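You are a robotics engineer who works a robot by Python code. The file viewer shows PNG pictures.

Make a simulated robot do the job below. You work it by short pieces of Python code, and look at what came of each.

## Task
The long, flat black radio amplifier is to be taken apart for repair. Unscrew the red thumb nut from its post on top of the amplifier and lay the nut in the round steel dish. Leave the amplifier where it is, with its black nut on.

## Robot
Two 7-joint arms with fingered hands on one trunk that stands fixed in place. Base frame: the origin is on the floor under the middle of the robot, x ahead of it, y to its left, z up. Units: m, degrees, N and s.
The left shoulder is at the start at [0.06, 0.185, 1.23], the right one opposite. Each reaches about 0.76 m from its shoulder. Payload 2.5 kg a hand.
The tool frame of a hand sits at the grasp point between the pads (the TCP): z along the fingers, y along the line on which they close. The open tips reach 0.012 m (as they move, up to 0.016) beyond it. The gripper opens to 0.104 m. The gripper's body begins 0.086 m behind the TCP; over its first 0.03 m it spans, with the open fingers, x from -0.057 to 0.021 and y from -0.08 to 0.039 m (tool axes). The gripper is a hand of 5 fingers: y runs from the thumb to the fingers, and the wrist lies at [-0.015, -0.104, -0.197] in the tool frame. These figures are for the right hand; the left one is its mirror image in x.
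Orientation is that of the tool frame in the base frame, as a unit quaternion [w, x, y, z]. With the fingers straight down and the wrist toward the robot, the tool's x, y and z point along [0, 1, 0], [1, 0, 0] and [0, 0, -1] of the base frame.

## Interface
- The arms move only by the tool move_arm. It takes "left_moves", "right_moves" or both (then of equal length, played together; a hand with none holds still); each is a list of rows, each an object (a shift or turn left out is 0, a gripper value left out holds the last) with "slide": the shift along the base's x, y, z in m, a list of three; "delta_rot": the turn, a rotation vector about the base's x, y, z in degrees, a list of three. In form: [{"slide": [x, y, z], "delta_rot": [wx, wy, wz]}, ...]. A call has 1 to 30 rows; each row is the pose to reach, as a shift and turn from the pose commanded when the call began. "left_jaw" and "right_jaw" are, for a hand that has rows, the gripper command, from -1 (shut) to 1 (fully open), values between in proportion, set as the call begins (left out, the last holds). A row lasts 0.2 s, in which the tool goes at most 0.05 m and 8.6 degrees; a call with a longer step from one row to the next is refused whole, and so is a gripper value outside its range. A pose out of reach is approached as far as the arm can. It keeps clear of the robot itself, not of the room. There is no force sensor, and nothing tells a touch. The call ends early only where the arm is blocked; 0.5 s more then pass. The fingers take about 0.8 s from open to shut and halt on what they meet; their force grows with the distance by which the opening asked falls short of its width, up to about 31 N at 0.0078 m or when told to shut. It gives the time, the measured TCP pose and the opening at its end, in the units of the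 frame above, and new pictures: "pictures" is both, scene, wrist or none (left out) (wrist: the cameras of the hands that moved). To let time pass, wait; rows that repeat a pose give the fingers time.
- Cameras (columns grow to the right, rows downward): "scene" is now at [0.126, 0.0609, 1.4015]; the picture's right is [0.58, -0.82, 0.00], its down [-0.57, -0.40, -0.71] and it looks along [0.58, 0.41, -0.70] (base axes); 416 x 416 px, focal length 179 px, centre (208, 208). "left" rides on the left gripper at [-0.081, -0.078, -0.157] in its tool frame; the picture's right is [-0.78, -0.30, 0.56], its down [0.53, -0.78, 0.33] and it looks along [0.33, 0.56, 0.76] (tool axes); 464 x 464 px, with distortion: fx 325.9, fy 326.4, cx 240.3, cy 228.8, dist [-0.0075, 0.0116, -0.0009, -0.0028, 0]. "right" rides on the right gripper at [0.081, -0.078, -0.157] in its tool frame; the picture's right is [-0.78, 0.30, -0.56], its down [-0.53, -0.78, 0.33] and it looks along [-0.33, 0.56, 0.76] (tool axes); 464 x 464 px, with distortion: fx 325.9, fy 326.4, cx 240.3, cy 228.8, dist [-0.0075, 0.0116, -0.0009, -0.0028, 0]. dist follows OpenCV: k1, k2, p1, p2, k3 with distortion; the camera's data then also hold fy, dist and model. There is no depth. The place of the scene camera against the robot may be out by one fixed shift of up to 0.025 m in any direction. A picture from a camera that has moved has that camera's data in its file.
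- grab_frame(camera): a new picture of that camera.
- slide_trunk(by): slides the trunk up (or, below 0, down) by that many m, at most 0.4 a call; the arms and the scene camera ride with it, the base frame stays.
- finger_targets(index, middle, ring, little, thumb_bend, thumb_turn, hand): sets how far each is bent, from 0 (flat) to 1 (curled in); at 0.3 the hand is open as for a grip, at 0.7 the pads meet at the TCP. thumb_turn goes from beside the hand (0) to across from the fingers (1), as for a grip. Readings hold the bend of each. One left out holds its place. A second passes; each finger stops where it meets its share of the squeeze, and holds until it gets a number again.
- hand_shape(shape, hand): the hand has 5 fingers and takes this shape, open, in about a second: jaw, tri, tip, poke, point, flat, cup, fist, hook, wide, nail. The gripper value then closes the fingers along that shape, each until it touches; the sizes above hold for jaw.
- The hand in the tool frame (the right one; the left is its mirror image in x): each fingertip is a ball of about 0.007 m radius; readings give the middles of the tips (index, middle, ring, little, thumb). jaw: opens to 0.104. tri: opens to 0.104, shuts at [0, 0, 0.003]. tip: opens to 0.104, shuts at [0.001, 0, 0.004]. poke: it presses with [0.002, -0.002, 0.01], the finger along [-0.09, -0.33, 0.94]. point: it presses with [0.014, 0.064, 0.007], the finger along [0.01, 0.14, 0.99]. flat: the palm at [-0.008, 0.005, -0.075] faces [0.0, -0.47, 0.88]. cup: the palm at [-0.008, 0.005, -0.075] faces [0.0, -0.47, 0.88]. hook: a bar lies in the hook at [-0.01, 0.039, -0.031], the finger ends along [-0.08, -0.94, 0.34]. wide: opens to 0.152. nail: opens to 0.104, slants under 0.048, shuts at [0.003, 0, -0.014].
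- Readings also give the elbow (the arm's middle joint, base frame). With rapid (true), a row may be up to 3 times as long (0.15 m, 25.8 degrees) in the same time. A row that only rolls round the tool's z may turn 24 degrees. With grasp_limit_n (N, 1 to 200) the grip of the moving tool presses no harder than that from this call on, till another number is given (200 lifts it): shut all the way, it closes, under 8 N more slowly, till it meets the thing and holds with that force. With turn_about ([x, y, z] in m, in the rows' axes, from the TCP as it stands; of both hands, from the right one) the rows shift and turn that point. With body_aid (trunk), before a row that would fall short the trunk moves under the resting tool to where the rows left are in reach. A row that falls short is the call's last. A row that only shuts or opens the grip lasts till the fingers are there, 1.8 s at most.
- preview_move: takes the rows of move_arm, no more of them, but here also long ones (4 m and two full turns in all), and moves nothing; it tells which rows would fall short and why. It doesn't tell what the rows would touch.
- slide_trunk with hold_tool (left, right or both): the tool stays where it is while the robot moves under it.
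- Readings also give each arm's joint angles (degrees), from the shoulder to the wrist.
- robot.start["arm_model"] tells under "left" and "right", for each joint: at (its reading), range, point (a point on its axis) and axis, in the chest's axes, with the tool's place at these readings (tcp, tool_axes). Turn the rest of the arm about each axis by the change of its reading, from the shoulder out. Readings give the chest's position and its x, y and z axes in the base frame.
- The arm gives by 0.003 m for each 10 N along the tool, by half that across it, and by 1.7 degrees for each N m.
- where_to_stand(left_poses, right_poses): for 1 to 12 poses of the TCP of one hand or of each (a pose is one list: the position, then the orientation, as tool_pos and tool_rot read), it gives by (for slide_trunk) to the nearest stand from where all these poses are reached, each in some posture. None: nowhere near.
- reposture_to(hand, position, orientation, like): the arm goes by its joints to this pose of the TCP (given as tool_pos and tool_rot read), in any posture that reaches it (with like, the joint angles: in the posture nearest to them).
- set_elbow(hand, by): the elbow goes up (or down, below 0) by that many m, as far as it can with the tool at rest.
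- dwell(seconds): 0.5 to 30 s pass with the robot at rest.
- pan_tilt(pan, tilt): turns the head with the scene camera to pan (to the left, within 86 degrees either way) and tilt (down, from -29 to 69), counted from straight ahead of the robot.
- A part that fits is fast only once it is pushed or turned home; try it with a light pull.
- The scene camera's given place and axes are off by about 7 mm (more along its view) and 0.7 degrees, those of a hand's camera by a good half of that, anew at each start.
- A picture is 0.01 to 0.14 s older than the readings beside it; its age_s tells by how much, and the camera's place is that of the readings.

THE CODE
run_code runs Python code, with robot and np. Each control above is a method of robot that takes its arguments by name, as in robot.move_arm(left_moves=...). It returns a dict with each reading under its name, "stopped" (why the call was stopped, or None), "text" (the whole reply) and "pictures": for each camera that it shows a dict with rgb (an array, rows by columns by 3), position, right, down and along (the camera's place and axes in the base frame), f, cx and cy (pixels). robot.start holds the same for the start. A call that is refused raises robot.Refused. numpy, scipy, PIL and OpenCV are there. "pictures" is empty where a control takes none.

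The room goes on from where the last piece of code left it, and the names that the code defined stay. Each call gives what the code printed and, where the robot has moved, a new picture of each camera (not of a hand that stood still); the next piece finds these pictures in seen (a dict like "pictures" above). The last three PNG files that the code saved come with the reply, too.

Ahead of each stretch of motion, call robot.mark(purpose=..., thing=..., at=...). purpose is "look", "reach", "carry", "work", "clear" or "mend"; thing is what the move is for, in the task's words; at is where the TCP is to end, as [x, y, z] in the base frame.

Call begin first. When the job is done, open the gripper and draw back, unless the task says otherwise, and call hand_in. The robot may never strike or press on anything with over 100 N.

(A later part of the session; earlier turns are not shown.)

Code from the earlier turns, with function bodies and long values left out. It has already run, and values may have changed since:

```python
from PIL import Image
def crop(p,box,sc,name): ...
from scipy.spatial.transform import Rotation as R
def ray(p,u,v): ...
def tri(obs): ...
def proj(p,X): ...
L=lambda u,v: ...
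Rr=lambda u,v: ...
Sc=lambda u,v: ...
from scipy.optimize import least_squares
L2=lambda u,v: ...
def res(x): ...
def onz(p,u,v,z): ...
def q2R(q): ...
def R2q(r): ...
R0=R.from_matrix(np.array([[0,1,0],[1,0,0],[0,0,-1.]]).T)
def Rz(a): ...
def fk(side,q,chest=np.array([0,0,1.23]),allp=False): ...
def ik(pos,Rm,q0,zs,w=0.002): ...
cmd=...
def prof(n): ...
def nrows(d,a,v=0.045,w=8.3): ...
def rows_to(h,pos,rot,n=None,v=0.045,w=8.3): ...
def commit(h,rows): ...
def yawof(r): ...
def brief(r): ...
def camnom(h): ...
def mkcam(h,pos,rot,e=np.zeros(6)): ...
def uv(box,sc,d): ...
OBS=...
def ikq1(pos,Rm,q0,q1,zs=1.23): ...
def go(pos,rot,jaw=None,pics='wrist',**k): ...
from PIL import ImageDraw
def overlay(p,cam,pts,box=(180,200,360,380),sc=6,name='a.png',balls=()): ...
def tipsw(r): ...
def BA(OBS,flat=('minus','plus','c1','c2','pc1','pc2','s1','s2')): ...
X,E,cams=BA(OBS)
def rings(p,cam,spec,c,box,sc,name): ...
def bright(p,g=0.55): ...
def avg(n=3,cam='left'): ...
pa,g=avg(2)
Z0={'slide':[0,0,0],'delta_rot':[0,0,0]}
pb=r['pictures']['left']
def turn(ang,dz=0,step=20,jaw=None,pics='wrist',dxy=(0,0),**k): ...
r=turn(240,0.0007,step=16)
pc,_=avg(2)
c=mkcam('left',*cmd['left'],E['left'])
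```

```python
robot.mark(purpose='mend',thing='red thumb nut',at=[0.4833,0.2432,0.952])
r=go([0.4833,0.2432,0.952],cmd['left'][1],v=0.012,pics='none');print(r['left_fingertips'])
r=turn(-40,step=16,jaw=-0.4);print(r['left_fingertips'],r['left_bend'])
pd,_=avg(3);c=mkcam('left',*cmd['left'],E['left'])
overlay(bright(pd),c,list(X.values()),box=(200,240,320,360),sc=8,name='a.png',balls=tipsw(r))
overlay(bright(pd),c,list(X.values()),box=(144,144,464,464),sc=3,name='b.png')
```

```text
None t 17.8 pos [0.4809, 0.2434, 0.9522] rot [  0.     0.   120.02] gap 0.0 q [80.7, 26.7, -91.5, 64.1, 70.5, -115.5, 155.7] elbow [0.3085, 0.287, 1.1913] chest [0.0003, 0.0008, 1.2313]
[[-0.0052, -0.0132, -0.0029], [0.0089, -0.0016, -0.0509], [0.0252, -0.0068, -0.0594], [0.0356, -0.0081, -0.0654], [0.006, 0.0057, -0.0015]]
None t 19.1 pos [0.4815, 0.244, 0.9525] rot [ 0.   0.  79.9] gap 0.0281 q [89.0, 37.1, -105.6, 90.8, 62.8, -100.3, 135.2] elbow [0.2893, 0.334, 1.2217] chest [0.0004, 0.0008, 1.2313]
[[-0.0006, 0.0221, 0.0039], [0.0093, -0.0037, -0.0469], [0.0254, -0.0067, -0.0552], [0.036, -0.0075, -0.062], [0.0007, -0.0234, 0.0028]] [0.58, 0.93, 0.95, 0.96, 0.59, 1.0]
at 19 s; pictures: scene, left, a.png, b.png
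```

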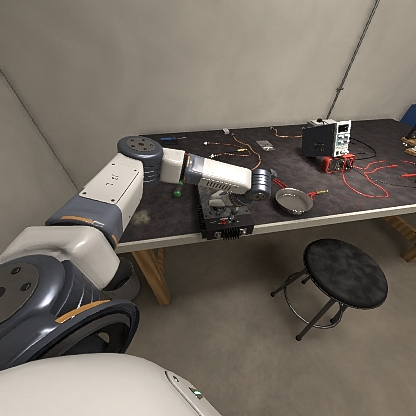

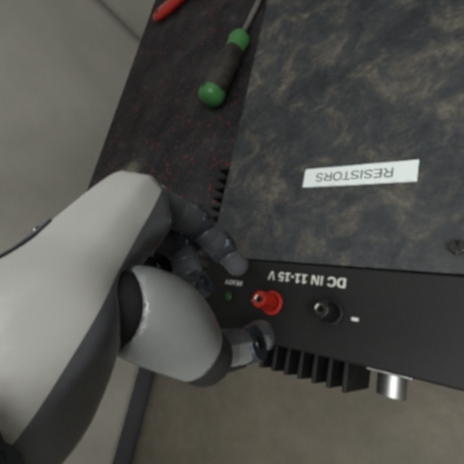

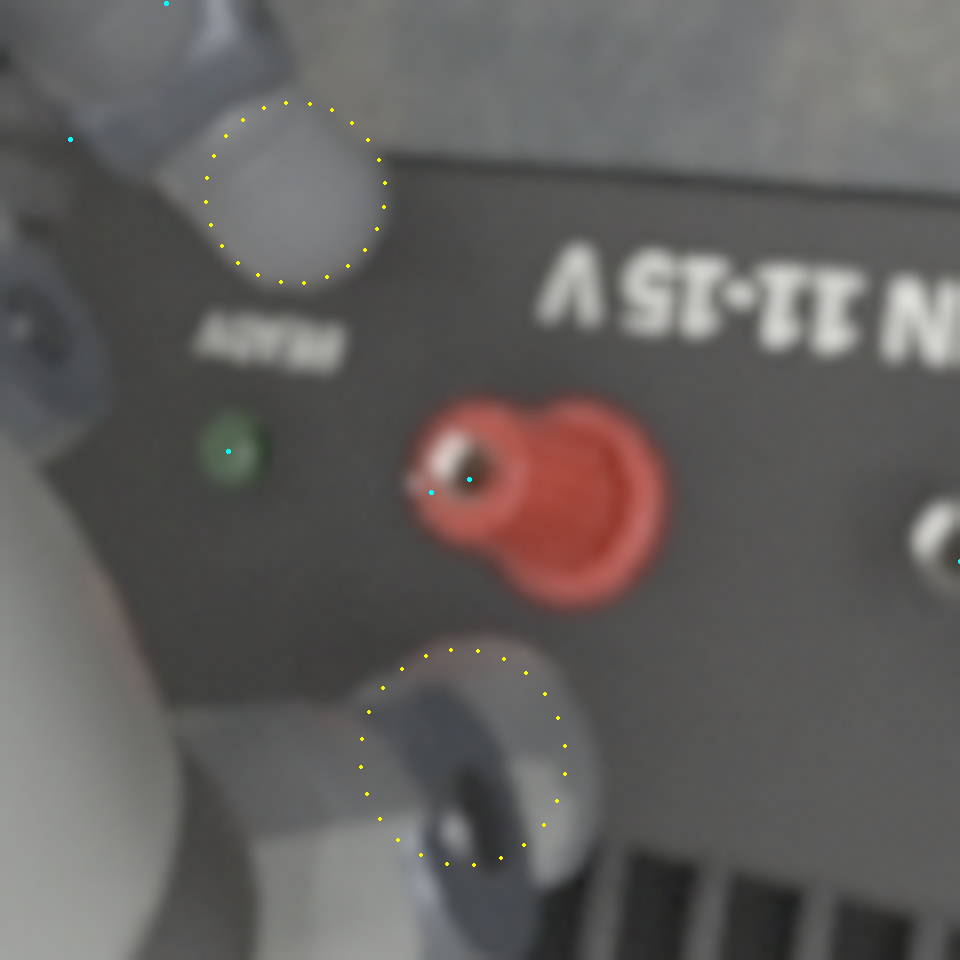

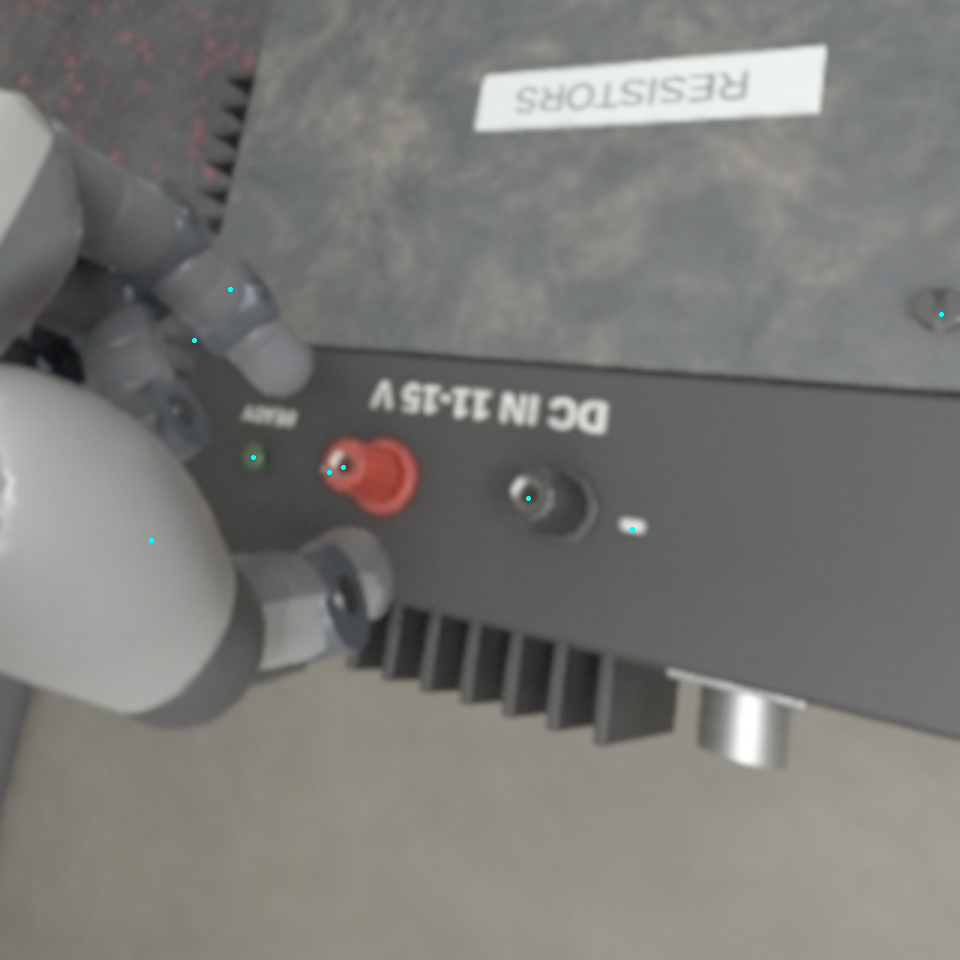

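```python
OBS.append(('left',cmd['left'][0].copy(),cmd['left'][1],dict(**uv((200,240),8,dict(red=(471,470),led=(232,449))),**uv((144,144),3,dict(black=(531,495),minus=(633,525),s1=(941,309))))))
X,E,cams=BA(OBS)
crop(dict(rgb=pd['rgb'].astype(np.uint8)),(240,280,360,335),10,'a.png')
r=robot.hand_shape(shape='tri',hand='left');print(r['left_fingertips'],r['left_bend'])
r=turn(-170,step=22,jaw=-0.5);print(r['left_fingertips'],r['left_bend'])
pe,_=avg(3);c=mkcam('left',*cmd['left'],E['left'])
def tipsw(r,idx=(0,1,4)): return [cmd['left'][0]+cmd['left'][1].apply(r['left_fingertips'][i]) for i in idx]
overlay(bright(pe),c,list(X.values()),box=(200,240,320,360),sc=8,name='b.png',balls=tipsw(r))
```

```text
black [0.5119 0.2148 0.9345] [0.0004 0.0004 0.0008]
c2 [0.4219 0.2711 0.9168] [0.0005 0.0005 0.001 ]
plus [0.4734 0.2532 0.9179] [0.0004 0.0004 0.0011]
red [0.4836 0.2434 0.9347] [0.0004 0.0004 0.0008]
mount [-0.0006  0.0028  0.0002] [ 0.33 -0.01 -0.26] cost 24.62356228021593 D [[ 0.0002  0.0014  0.0003]
 [ 0.0002  0.0003 -0.0002]
 [-0.0003 -0.0004  0.0002]
 [-0.0001 -0.     -0.    ]
 [ 0.0003 -0.0001  0.    ]
 [-0.0002 -0.0001 -0.    ]]
[[-0.0083, 0.0573, 0.0031], [0.0092, 0.0531, 0.0046], [0.0254, -0.0067, -0.0552], [0.036, -0.0075, -0.062], [0.0004, -0.0595, 0.0019]] [0.31, 0.34, 0.95, 0.96, 0.33, 0.98]
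None t 22.7 pos [0.4831, 0.2425, 0.9536] rot [ -0.45  -0.27 -89.88] gap 0.0247 q [78.1, 50.5, -87.9, 62.0, 124.7, -75.1, -86.6] elbow [0.2438, 0.381, 1.1929] chest [0.0007, -0.001, 1.2336]
[[-0.0087, 0.0203, 0.0038], [0.0089, 0.0197, 0.0048], [0.0254, -0.0067, -0.0552], [0.0361, -0.008, -0.0621], [-0.0005, -0.0208, 0.0034]] [0.6, 0.6, 0.95, 0.96, 0.61, 1.0]
at 23 s; pictures: scene, left, a.png, b.png
```

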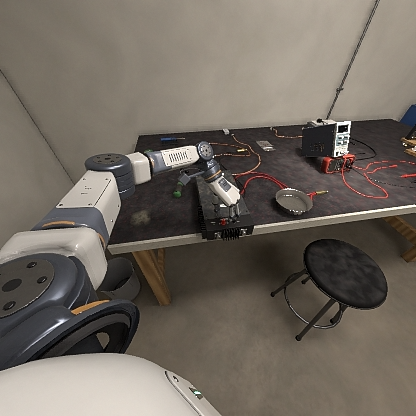

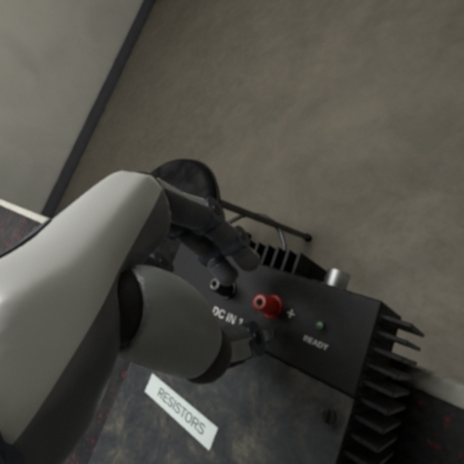

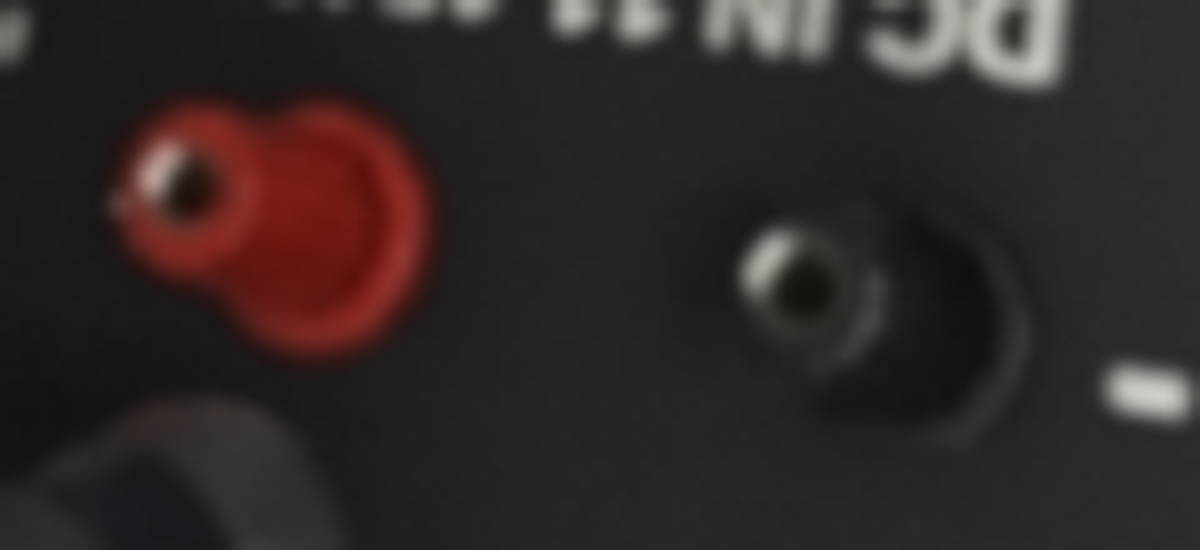

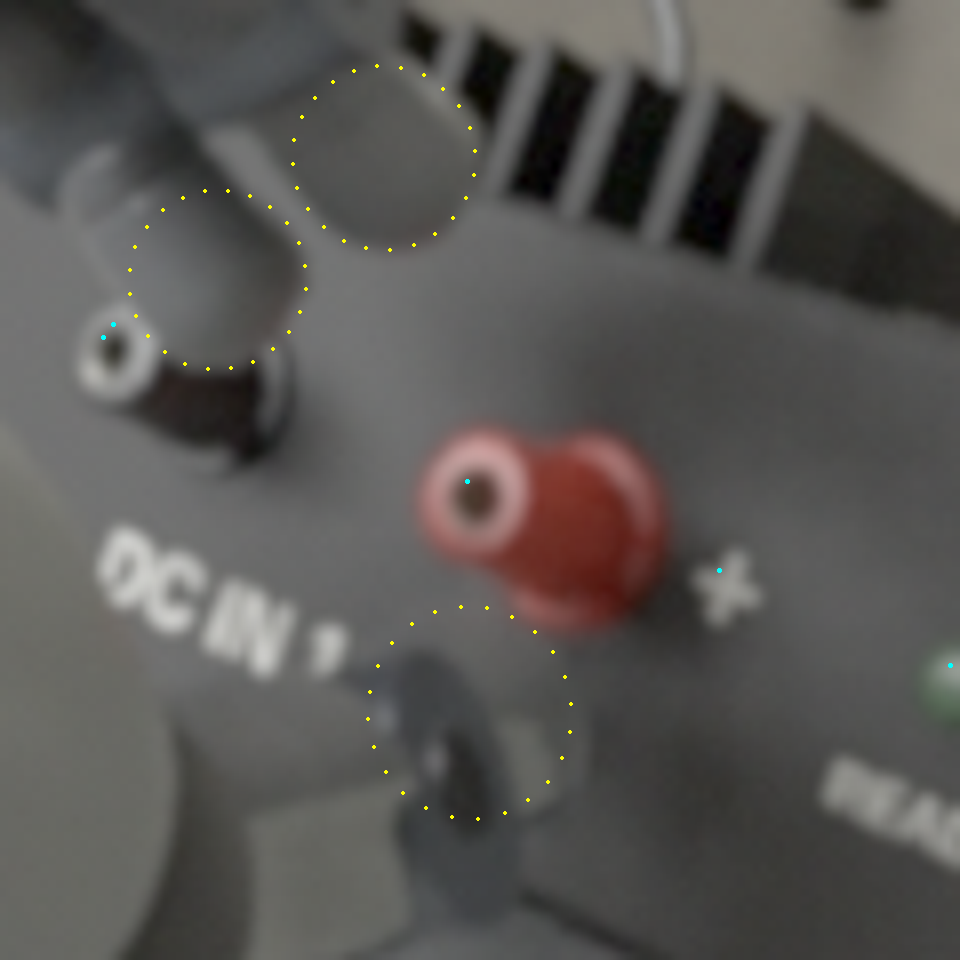

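```python
def pnp(obs,pos,rot):
    ks=list(obs)
    def f(d):
        c=mkcam('left',pos+d[:3],R.from_rotvec(d[3:])*rot,E['left'])
        return np.r_[((proj(c,np.array([X[k] for k in ks]))-np.array([obs[k] for k in ks]))/0.4).ravel(),d[:3]/0.002,d[3:]/np.radians(0.15)]
    s=least_squares(f,np.zeros(6),x_scale=1e-3);return s.x[:3].round(4),np.degrees(s.x[3:]).round(2),round(s.cost,1)
print('pe',pnp(dict(**uv((200,240),8,dict(red=(477,494),black=(114,349),plus=(728,587))),led=(320.8,325.7),s2=(330,417)),*cmd['left']))
print('pa',pnp(dict(**uv((200,240),8,dict(red=(321,443),plus=(608,443),led=(866,378))),s2=(362.5,365),s1=(137.5,392.5)),np.array([0.4833,0.2432,0.932]),Rz(-120)*R0))
print('pc',pnp(dict(**uv((200,240),8,dict(black=(681,902),led=(262,155))),minus=(313.5,379.5),s2=(261.5,199)),np.array([0.4833,0.2432,0.9327]),Rz(120)*R0))
print('pd',pnp(OBS[-1][3],OBS[-1][1],OBS[-1][2]))
```

```text
pe (array([ 0.0001, -0.0012,  0.0005]), array([-0.1 ,  0.03,  0.25]), np.float64(6.9))
pa (array([-0.0008, -0.0005, -0.0003]), array([-0.09, -0.  ,  0.13]), np.float64(7.0))
pc (array([-0.0011, -0.0005,  0.0025]), array([0.17, 0.03, 0.22]), np.float64(7.0))
pd (array([-0.0002, -0.0001, -0.    ]), array([-0.  , -0.  , -0.09]), np.float64(0.8))
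at 23 s; pictures: none, as the robot has not moved
```

```python
NX=np.array([0.4838,0.2440,0.9312])
robot.mark(purpose='reach',thing='red thumb nut',at=list(NX))
r=go(NX,Rz(-90)*R0,v=0.011,pics='none')
robot.mark(purpose='work',thing='red thumb nut',at=list(NX))
r=robot.move_arm(left_moves=[Z0],left_jaw=-1,grasp_limit_n=10);brief(r);print(r['left_fingertips'],r['left_bend'])
def look(r,name='a.png',box=(200,240,320,360),sc=8):
    p,_=avg(3);c=mkcam('left',*cmd['left'],E['left'])
    overlay(bright(p),c,[X[k] for k in('red','black','plus','led','minus')],box=box,sc=sc,name=name);return p
pf=look(r)
```

```text
None t 23.5 pos [0.4829, 0.2437, 0.9308] rot [  0.09   0.09 -89.77] gap 0.0247 q [75.5, 49.4, -87.8, 60.4, 123.9, -73.2, -88.4] elbow [0.2444, 0.3778, 1.1852] chest [0.0007, -0.001, 1.2337]
None t 25.6 pos [0.483, 0.2441, 0.9306] rot [  0.18   0.18 -89.77] gap 0.0038 q [75.5, 49.4, -87.8, 60.4, 123.8, -73.3, -88.4] elbow [0.2444, 0.3778, 1.1852] chest [0.0008, -0.0008, 1.2336]
[[-0.0083, 0.0059, 0.0031], [0.0082, 0.0083, 0.0043], [0.0249, -0.0071, -0.064], [0.0355, -0.0072, -0.0696], [-0.0004, -0.0096, 0.0033]] [0.7, 0.69, 1.0, 1.0, 0.68, 1.0]
at 26 s; pictures: scene, left, a.png
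```

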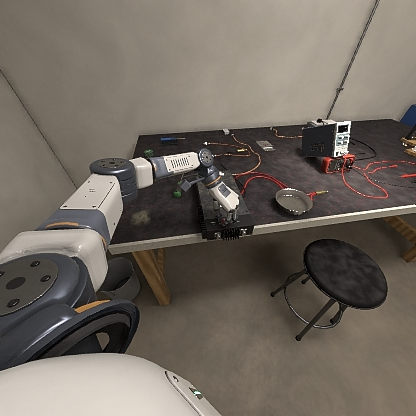

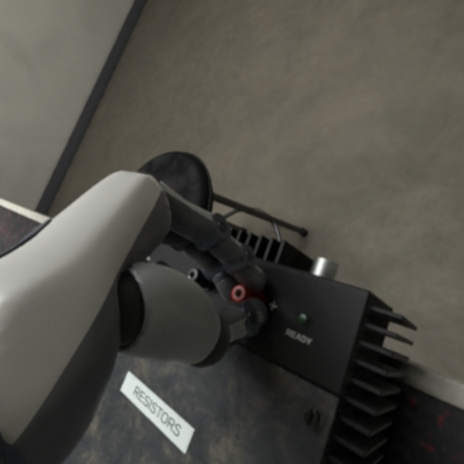

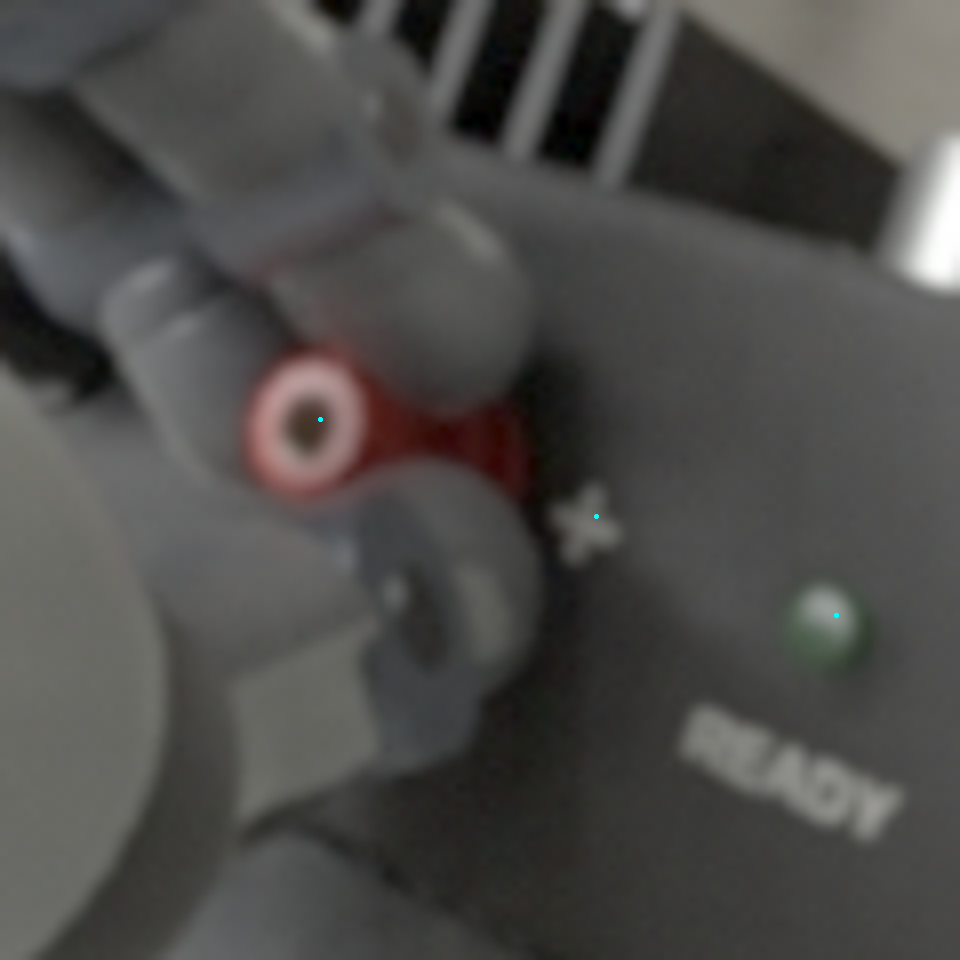

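```python
r=turn(90,0.0003,step=10,pics='none');print(r['left_fingertips'],r['left_bend'])
pg=look(r)
```

```text
None t 28.0 pos [0.4826, 0.2436, 0.9313] rot [-0.24  0.24  0.16] gap 0.003 q [80.9, 64.7, -101.0, 108.1, 46.7, -50.4, 61.9] elbow [0.193, 0.4214, 1.2075] chest [0.0005, -0.0008, 1.2336]
[[-0.009, 0.0067, 0.0031], [0.0102, 0.0051, 0.0027], [0.0253, -0.005, -0.0656], [0.0376, -0.0043, -0.0708], [0.0004, -0.0086, 0.003]] [0.71, 0.71, 1.0, 1.0, 0.68, 1.0]
at 28 s; pictures: scene, left, a.png
```

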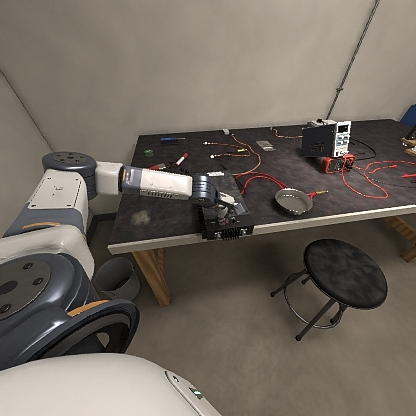

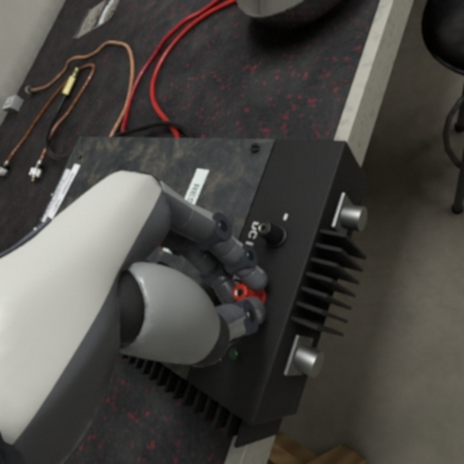

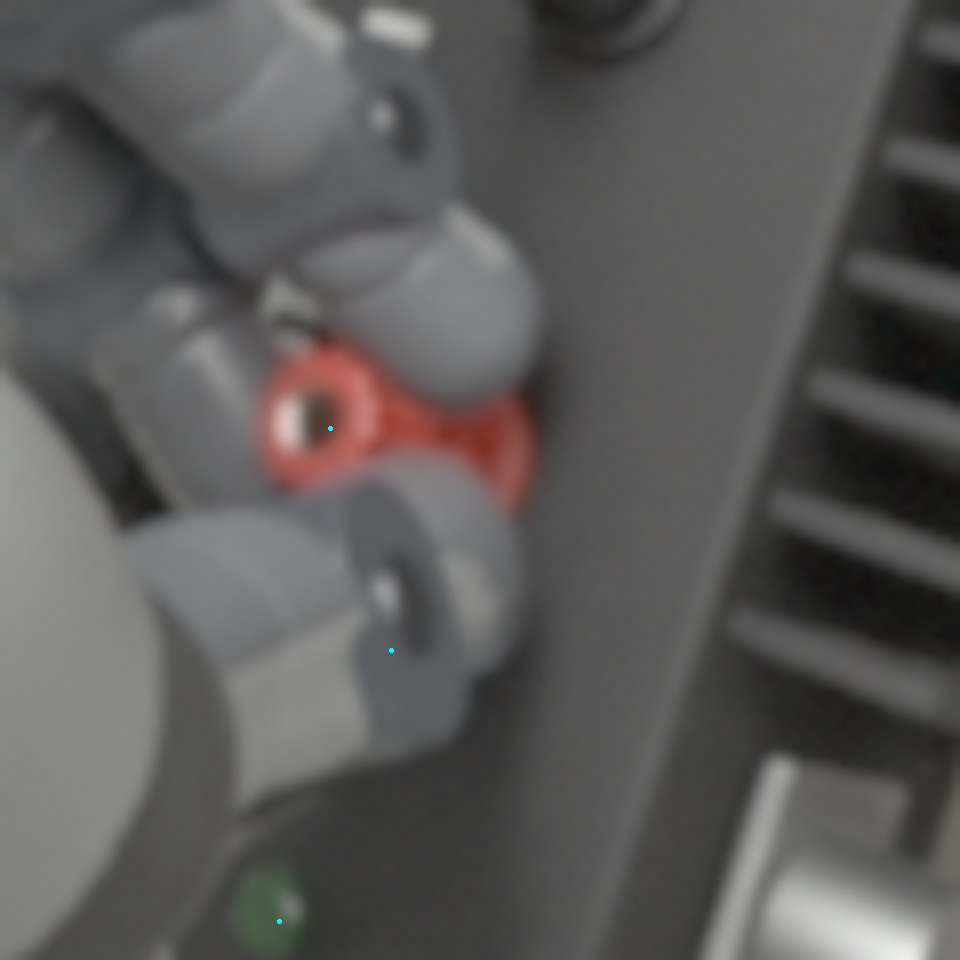

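```python
r=turn(90,0.0003,step=12,pics='none');print(r['left_fingertips'],r['left_bend'])
ph=look(r)
```

```text
None t 30.2 pos [0.4839, 0.2417, 0.9316] rot [-2.700e-01 -9.000e-02  9.011e+01] gap 0.0029 q [77.2, 34.4, -91.6, 83.2, 56.3, -108.3, 138.1] elbow [0.2879, 0.3228, 1.1769] chest [-0.0002, 0.0, 1.2298]
[[-0.0087, 0.0071, 0.0032], [0.0093, 0.0062, 0.0028], [0.0253, -0.005, -0.0656], [0.0376, -0.0043, -0.0708], [0.0009, -0.009, 0.0019]] [0.7, 0.7, 1.0, 1.0, 0.68, 1.0]
at 30 s; pictures: scene, left, a.png
```

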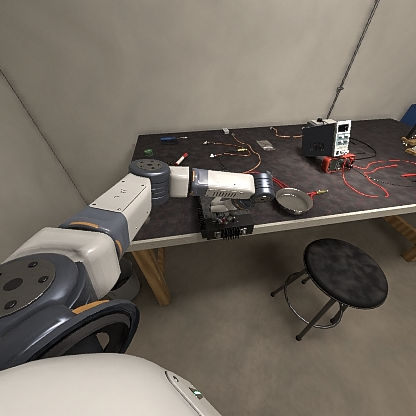

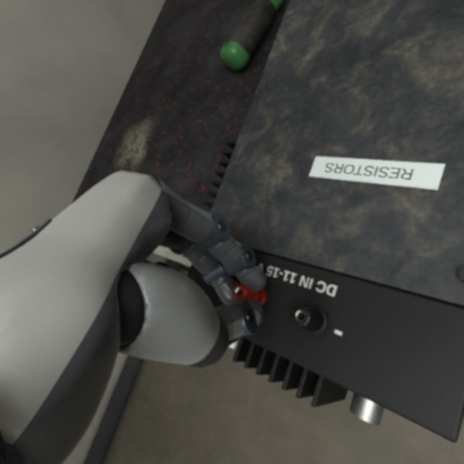

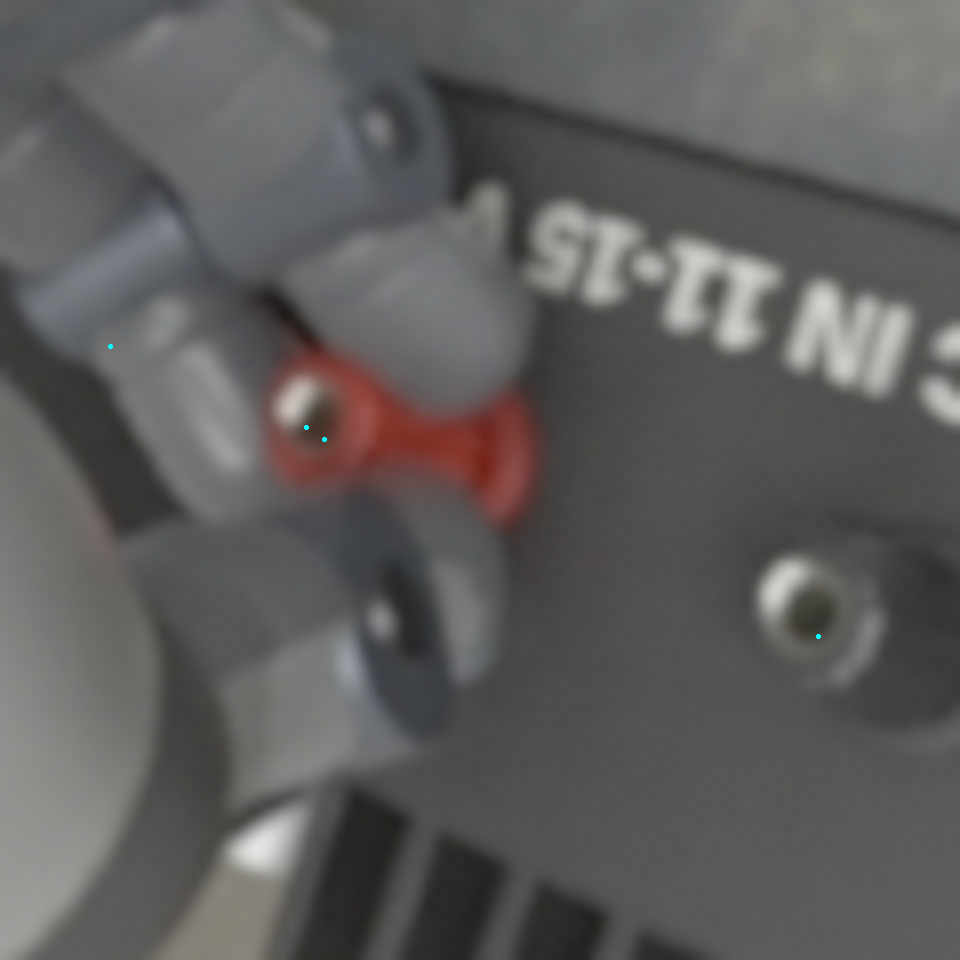

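```python
def back(ang,dz=0,jaw=-0.6,step=22):
    n=nrows(0,abs(ang),w=step)
    lr=[Z0]+[{'slide':[0,0,float(dz*s)],'delta_rot':[0,0,float(ang*s)]} for s in prof(n)]
    r=robot.move_arm(left_moves=lr,left_jaw=jaw);commit('left',lr);brief(r);return r
def grip(F):
    r=robot.move_arm(left_moves=[Z0],left_jaw=-1,grasp_limit_n=F);print('grip t',r['clock'],r['left_finger_gap'],[r['left_fingertips'][i] for i in(0,1,4)],r['left_bend']);return r
r=back(-180,dz=-0.0006);po1,_=avg(4)
r=grip(14);pi_,_=avg(4)
def side(ps,name,box=(220,270,280,320),sc=10,g=0.6):
    ims=[Image.fromarray(bright(p,g)['rgb']).crop(box) for p in ps];w,h=ims[0].size
    o=Image.new('RGB',(w*sc*len(ims),h*sc))
    for i,im in enumerate(ims): o.paste(im.resize((w*sc,h*sc),Image.BICUBIC),(i*w*sc,0))
    o.save(name)
side([pf,pi_],'a.png',sc=12);side([po1],'b.png',sc=14)
```

```text
None t 34.4 pos [0.484, 0.2445, 0.9297] rot [ -0.09  -0.09 -89.89] gap 0.0204 q [76.4, 49.6, -88.5, 60.2, 124.8, -73.8, -88.8] elbow [0.2438, 0.3804, 1.183] chest [-0.0004, 0.0001, 1.2275]
grip t 35.5 0.0027 [[-0.009, 0.0049, 0.0045], [0.0089, 0.008, 0.0049], [-0.0001, -0.0098, 0.0022]] [0.7, 0.7, 0.95, 0.97, 0.67, 1.0]
at 36 s; pictures: scene, left, a.png, b.png
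```

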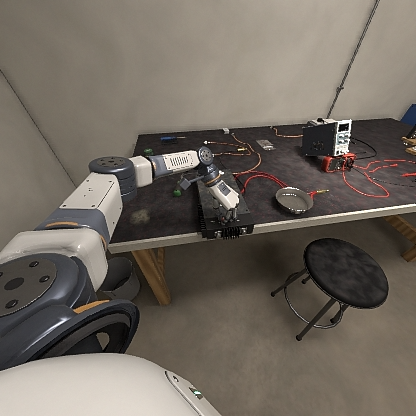

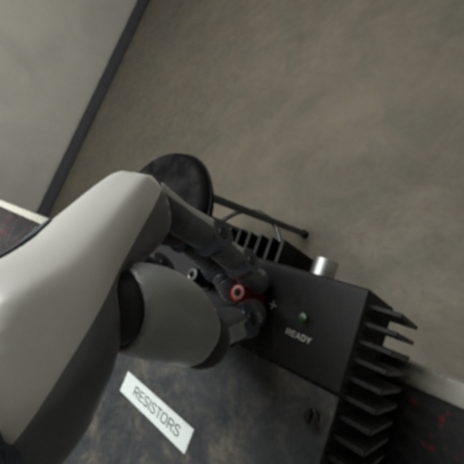

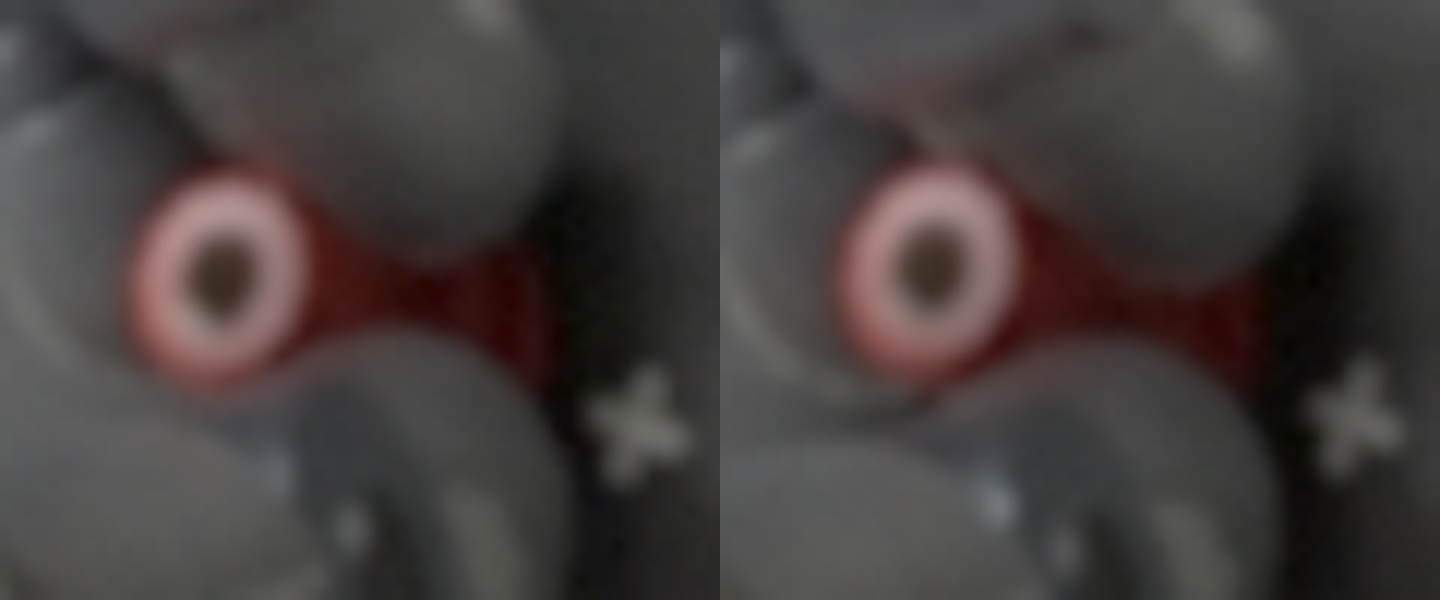

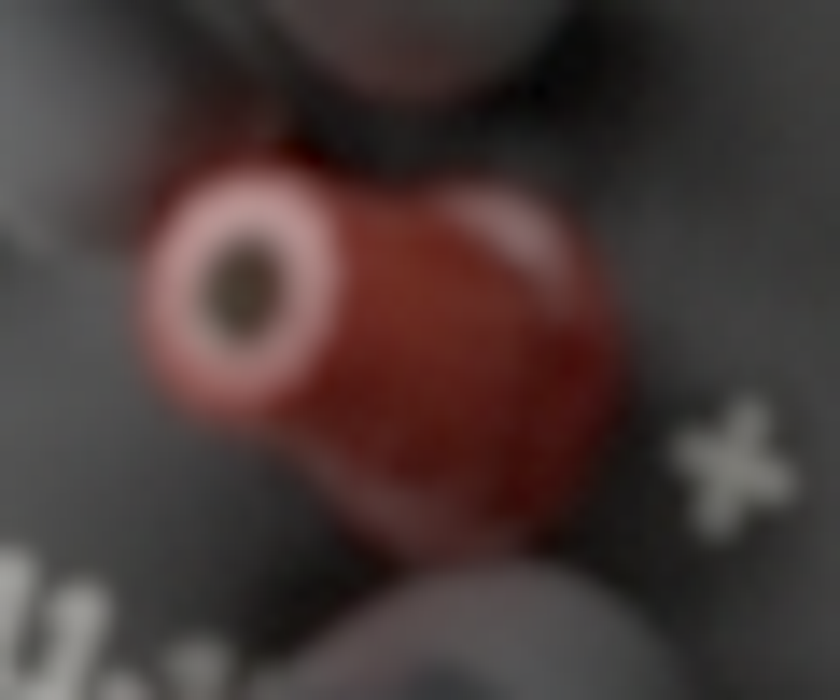

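```python
from scipy import ndimage as ni
def shift(a,b,c,rad,init=(0,0)):
    ga=a['rgb'].astype(float);gb=b['rgb'].astype(float)
    yy,xx=np.mgrid[-rad:rad+1,-rad:rad+1];m=xx**2+yy**2<=rad**2;x=xx[m]+c[0]-.5;y=yy[m]+c[1]-.5
    sm=lambda g,x,y:np.concatenate([ni.map_coordinates(g[...,k],[y,x],order=3) for k in range(3)])
    A=sm(ga,x,y)
    s=least_squares(lambda d:sm(gb,x+d[0],y+d[1])*d[2]+d[3]-A,[*init,1,0],diff_step=None)
    return s.x[:2]
pts=dict(top=((238.4,293.2),8),plus=((273,305.5),7),led=((303,318),7),black=((193,274),5),ready=((299,338),12))
for k,(c_,rad) in pts.items(): print(k,shift(pf,pi_,c_,rad).round(2))
c=mkcam('left',*cmd['left'],E['left']);print(proj(c,X['red']+[0,0,0.001])-proj(c,X['red']))
```

```text
top [-0.81 -0.9 ]
plus [-0.32 -0.65]
led [-0.16 -0.88]
black [-0.46 -0.59]
ready [-0.29 -0.87]
[[-0.98031313 -0.33058835]]
at 36 s; pictures: none, as the robot has not moved
```

```python
ends=[ph]
def rise(a,b,top):
    t=shift(a,b,top,7)
    refs=[shift(a,b,c_,rad) for c_,rad in (((302,317),9),((285,275),11))]
    d=t-np.mean(refs,0);s=np.array([-0.98,-0.33])
    return t,refs,float(d@s/(s@s))
r=turn(180,0.0015,step=14,pics='none');print([r['left_fingertips'][i] for i in(0,1,4)],r['left_bend'])
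p,_=avg(4);ends.append(p);top=np.array([239.5,292.])
t,refs,dz=rise(ends[-2],p,top);top=top+t;print(t,refs,dz)
side(ends[-2:],'a.png',box=(220,265,320,335),sc=7)
```

```text
None t 38.8 pos [0.4835, 0.2426, 0.9311] rot [ 0.    0.   89.77] gap 0.0001 q [74.0, 34.3, -86.8, 83.1, 52.7, -110.4, 136.1] elbow [0.2868, 0.3208, 1.1668] chest [-0.0, -0.0002, 1.2298]
[[-0.0086, 0.0027, 0.0043], [0.0088, 0.0055, 0.004], [-0.0005, -0.009, 0.0026]] [0.7, 0.7, 1.0, 1.0, 0.68, 1.0]
[-1.04388998  0.4961528 ] [array([-0.73451047,  0.88467799]), array([-0.63429516,  0.49738117])] 0.38960700103533974
at 39 s; pictures: scene, left, a.png
```

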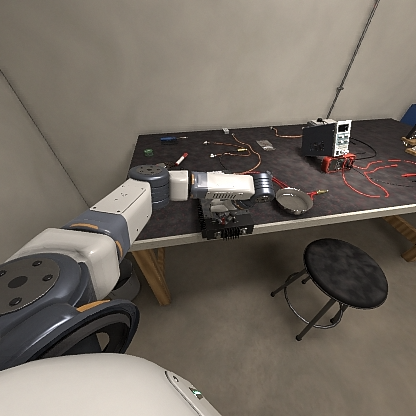

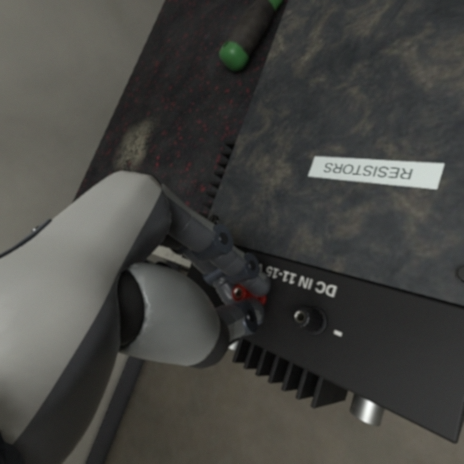

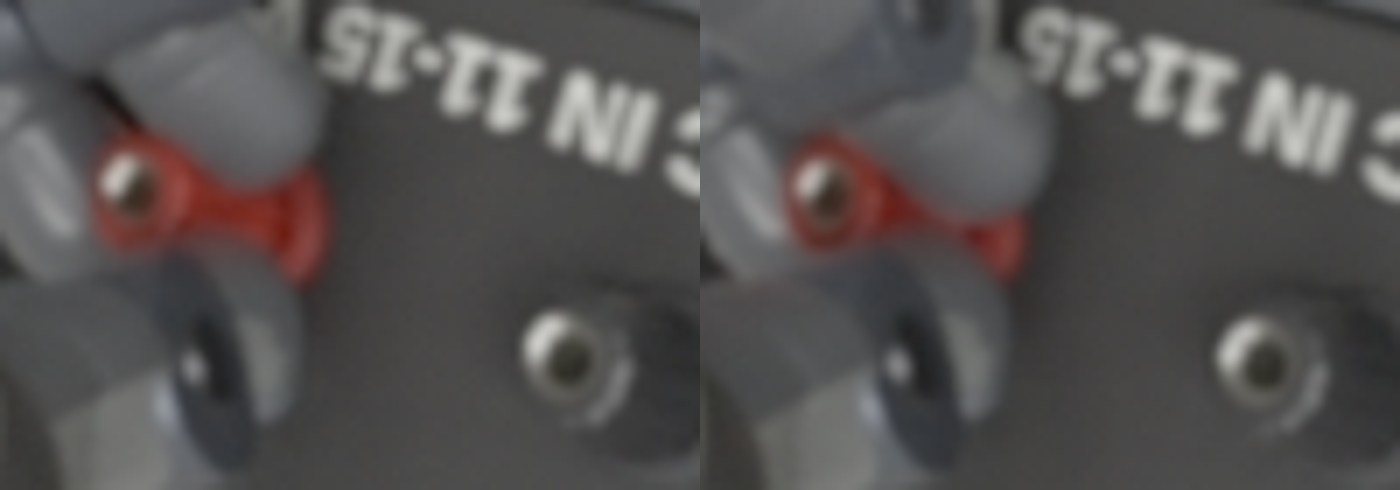

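```python
r=back(-180,dz=-0.0005);po2,_=avg(4)
pts=dict(top=((237.3,291),9),plus=((272.5,303.5),7),led=((303,317),7),black=((192,273),5),ready=((299,337),12))
for k,(c_,rad) in pts.items(): print(k,shift(po1,po2,c_,rad).round(2))
side([po1,po2],'a.png',sc=12);print(cmd['left'][0])
```

```text
None t 42.5 pos [0.4842, 0.2442, 0.9322] rot [-9.000e-02 -4.500e-01 -9.011e+01] gap 0.0223 q [74.5, 49.5, -84.9, 60.2, 122.7, -74.8, -88.3] elbow [0.246, 0.3766, 1.1812] chest [-0.0001, -0.0, 1.2298]
top [3.29 1.94]
plus [3.45 1.85]
led [3.22 1.86]
black [-1.54 -1.76]
ready [-0.41  0.17]
[0.4838 0.244  0.9322]
at 42 s; pictures: scene, left, a.png
```

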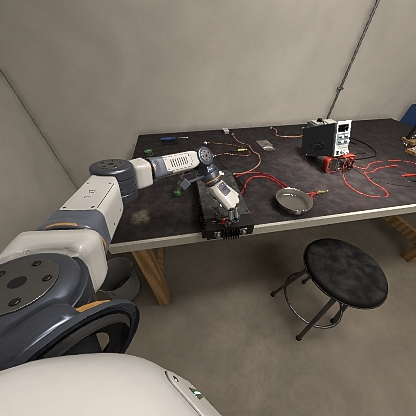

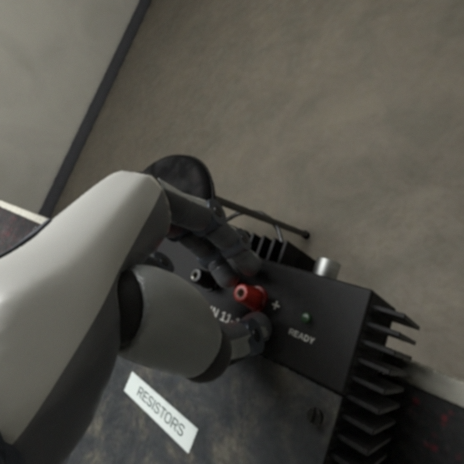

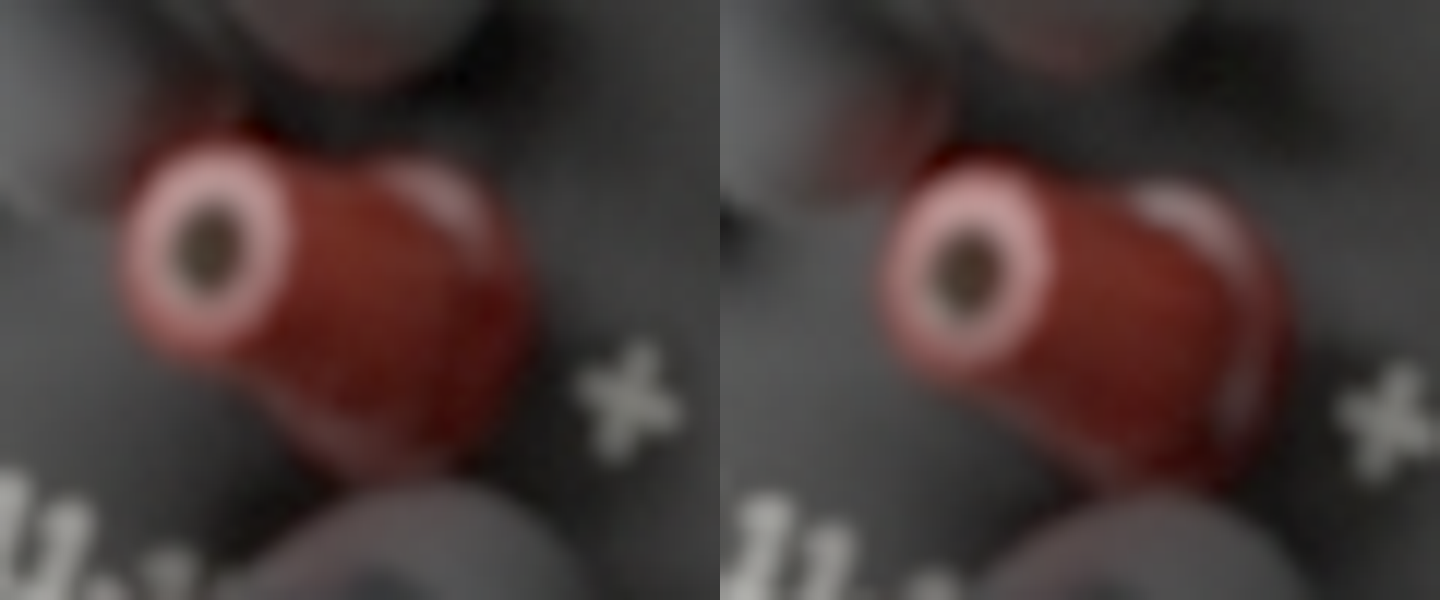

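```python
ZP=0.9175
def gray(p): return ni.gaussian_filter(p['rgb'].astype(float).mean(2)**0.7,0.6)
def samp(g,uvs): return ni.map_coordinates(g,[uvs[:,1]-.5,uvs[:,0]-.5],order=3,mode='nearest')
def patch(cam,c,rad,z=ZP):
    yy,xx=np.mgrid[-rad:rad+1,-rad:rad+1];m=xx**2+yy**2<=rad**2
    q=np.stack([xx[m]+c[0],yy[m]+c[1]],1).astype(float)
    return q,np.array([onz(cam,u,v,z) for u,v in q])
def nrm(a): return (a-a.mean())/a.std()
def register(ref,rc,pats,p,pos,rot,d0=np.zeros(3)):
    ga,gb=gray(ref),gray(p);D=[(nrm(samp(ga,q)),W) for q,W in pats]
    cam=lambda d:mkcam('left',pos+d[:3],R.from_rotvec(d[3:])*rot,E['left'])
    d=np.r_[d0,0,0,0]
    for sgm in (2.0,0):
        a_=ni.gaussian_filter(ga,sgm) if sgm else ga;b_=ni.gaussian_filter(gb,sgm) if sgm else gb
        D=[(nrm(samp(a_,q)),W) for q,W in pats]
        f=lambda d:np.concatenate([nrm(samp(b_,proj(cam(d),W)))-A for A,W in D]+[d[3:]*30])
        s=least_squares(f,d,x_scale=1e-3,loss='soft_l1',f_scale=0.3);d=s.x
    return cam(d),d,s.cost
rc=mkcam('left',np.array([0.4838,0.244,0.9322])+[0.0001,-0.0003,0.0008],Rz(-90)*R0,E['left'])
pats=[patch(rc,c_,rad) for c_,rad in (((276,305),7),((301,338),14),((306,318),7),((317,416),11),((140,392),14),((178,430),14),((371,293),10),((280,380),14))]
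res={}
for nm,p,z in (('pe',pe,0.952),('pf',pf,0.9305),('po1',po1,0.93),('pi',pi_,0.93),('po2',po2,0.933)):
    cam,d,cost=register(po2,rc,pats,p,np.array([0.4838,0.2437,z]),Rz(-90)*R0);res[nm]=(p,cam);print(nm,(d[:3]+[0.4838,0.2437,z]).round(4),np.degrees(d[3:]).round(2),round(cost,1))
def rect(p,cam,z=0.9347,n=200,s=0.0001):
    yy,xx=np.mgrid[0:n,0:n];W=np.stack([X['red'][0]-(xx-n/2)*s,X['red'][1]+(yy-n/2)*s,0*xx+z],-1).reshape(-1,3)
    q=proj(cam,W);return np.stack([samp(p['rgb'][...,k].astype(float),q) for k in range(3)],-1).reshape(n,n,3).clip(0,255)
def strip(items,name):
    o=np.concatenate([255*(rect(*it)/255)**0.6 for it in items],1).astype(np.uint8)
    im=Image.fromarray(o).resize((int(o.shape[1]*1.5),300),Image.BICUBIC);d=ImageDraw.Draw(im)
    for i in range(len(items)): d.line([i*300+150,0,i*300+150,300],fill=(0,255,255));d.line([i*300,150,i*300+300,150],fill=(0,255,255))
    im.save(name)
strip(list(res.values()),'a.png')
```

```text
pe [0.4833 0.2419 0.9534] [0.05 0.26 0.25] 81.7
pf [0.483  0.2437 0.9315] [0.31 0.33 0.3 ] 31.5
po1 [0.4836 0.2447 0.9302] [0.21 0.14 0.19] 31.0
pi [0.4832 0.244  0.931 ] [-0.18  0.32  0.08] 25.2
po2 [0.4839 0.2437 0.933 ] [ 0. -0.  0.] 0.0
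at 42 s; pictures: a.png
```

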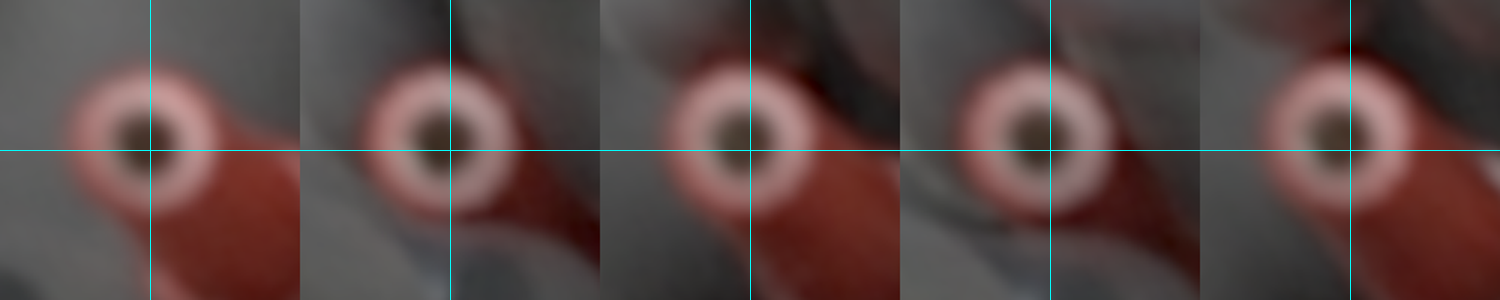

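```python
def rimfit(p,cam,z=0.9347):
    I=rect(p,cam,z);g=ni.gaussian_filter(I.mean(2),2);gy,gx=np.gradient(g);t=np.linspace(0,2*np.pi,72,endpoint=False)
    from scipy.optimize import minimize
    def sc(x,sg):
        u=x[0]+x[2]*np.cos(t);v=x[1]+x[2]*np.sin(t)
        return sg*np.mean(ni.map_coordinates(gx,[v,u],order=1)*np.cos(t)+ni.map_coordinates(gy,[v,u],order=1)*np.sin(t))
    a=minimize(sc,[94,92,46],args=(1,),method='Nelder-Mead').x;b=minimize(sc,[94,92,22],args=(-1,),method='Nelder-Mead').x
    return ((a-[100,100,0])*0.1).round(2),((b-[100,100,0])*0.1).round(2)
for k,v in res.items(): print(k,rimfit(*v))
```

```text
pe (array([-0.17, -0.53,  4.35]), array([-0.2 , -0.53,  2.04]))
pf (array([-0.47, -0.67,  4.43]), array([-0.44, -0.62,  2.09]))
po1 (array([-0.43, -0.73,  4.44]), array([-0.39, -0.68,  2.1 ]))
pi (array([-0.75, -0.75,  4.5 ]), array([-0.68, -0.82,  2.1 ]))
po2 (array([-0.55, -0.96,  4.45]), array([-0.6, -0.9,  2.1]))
at 42 s; pictures: none, as the robot has not moved
```

```python
def stroke(ang,pull=0.002,step=15):
    n=nrows(0,abs(ang),w=step);rz=0.0007*ang/360
    lr=[{'slide':[0,0,float(rz*s+pull*s**3)],'delta_rot':[0,0,float(ang*s)]} for s in prof(n)]
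    r=robot.move_arm(left_moves=lr);commit('left',lr);brief(r);print('  tips',[r['left_fingertips'][i] for i in(0,1,4)],r['left_bend']);return r
rcE=mkcam('left',np.array([0.4836,0.2428,0.9316]),Rz(90)*R0,E['left'])
patsE=[patch(rcE,c_,rad) for c_,rad in (((285,276),12),((322,288),14),((338,333),8),((325,167),14),((400,175),16),((436,177),14),((298,256),10),((400,282),10))]
topE=patch(rcE,(239.5,292),7,z=0.935)
def endrise(p,verbose=True):
    cam,d,cost=register(ph,rcE,patsE,p,cmd['left'][0]+[-0.0002,-0.0012,-0.001],cmd['left'][1])
    q,W=topE;ga=ph['rgb'].astype(float);gb=p['rgb'].astype(float)
    A=nrm(np.concatenate([samp(ga[...,k],q) for k in range(3)]))
    zs=np.arange(-0.001,0.012,0.00005)
    e=[np.mean((nrm(np.concatenate([samp(gb[...,k],u) for k in range(3)]))-A)**2) for u in (proj(cam,W+[0,0,z]) for z in zs)]
    i=int(np.argmin(e));print('  rise mm',round(zs[i]*1000,2),'err',round(e[i],3),'hand',(d[:3]+cmd['left'][0]+[-0.0002,-0.0012,-0.001]).round(4),'cost',round(cost,1));return zs[i],e[i]
endrise(ends[1])
r=grip(10);r=stroke(180)
p,_=avg(3);ends.append(p);rs=[0,0.0004,endrise(p)[0]]
side(ends[-2:],'a.png',box=(220,265,320,335),sc=7)
```

```text
rise mm 9.05 err 1.673 hand [0.4898 0.2449 0.9062] cost 709.5
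grip t 43.8 0.0038 [[-0.0094, 0.0075, 0.0037], [0.0092, 0.0074, 0.0039], [0.0002, -0.01, 0.0031]] [0.7, 0.7, 0.96, 0.97, 0.68, 1.0]
None t 46.9 pos [0.4848, 0.2422, 0.9328] rot [ 0.   -0.36 90.11] gap 0.0016 q [74.6, 34.5, -87.6, 83.3, 53.2, -110.1, 136.7] elbow [0.2851, 0.3209, 1.1725] chest [-0.0002, 0.0003, 1.2311]
  tips [[-0.0077, 0.0055, 0.0042], [0.0088, 0.0048, 0.0039], [0.0014, -0.0094, 0.0033]] [0.7, 0.71, 1.0, 1.0, 0.68, 1.0]
  rise mm 0.85 err 0.04 hand [0.4837 0.2437 0.9328] cost 9.3
at 47 s; pictures: scene, left, a.png
```

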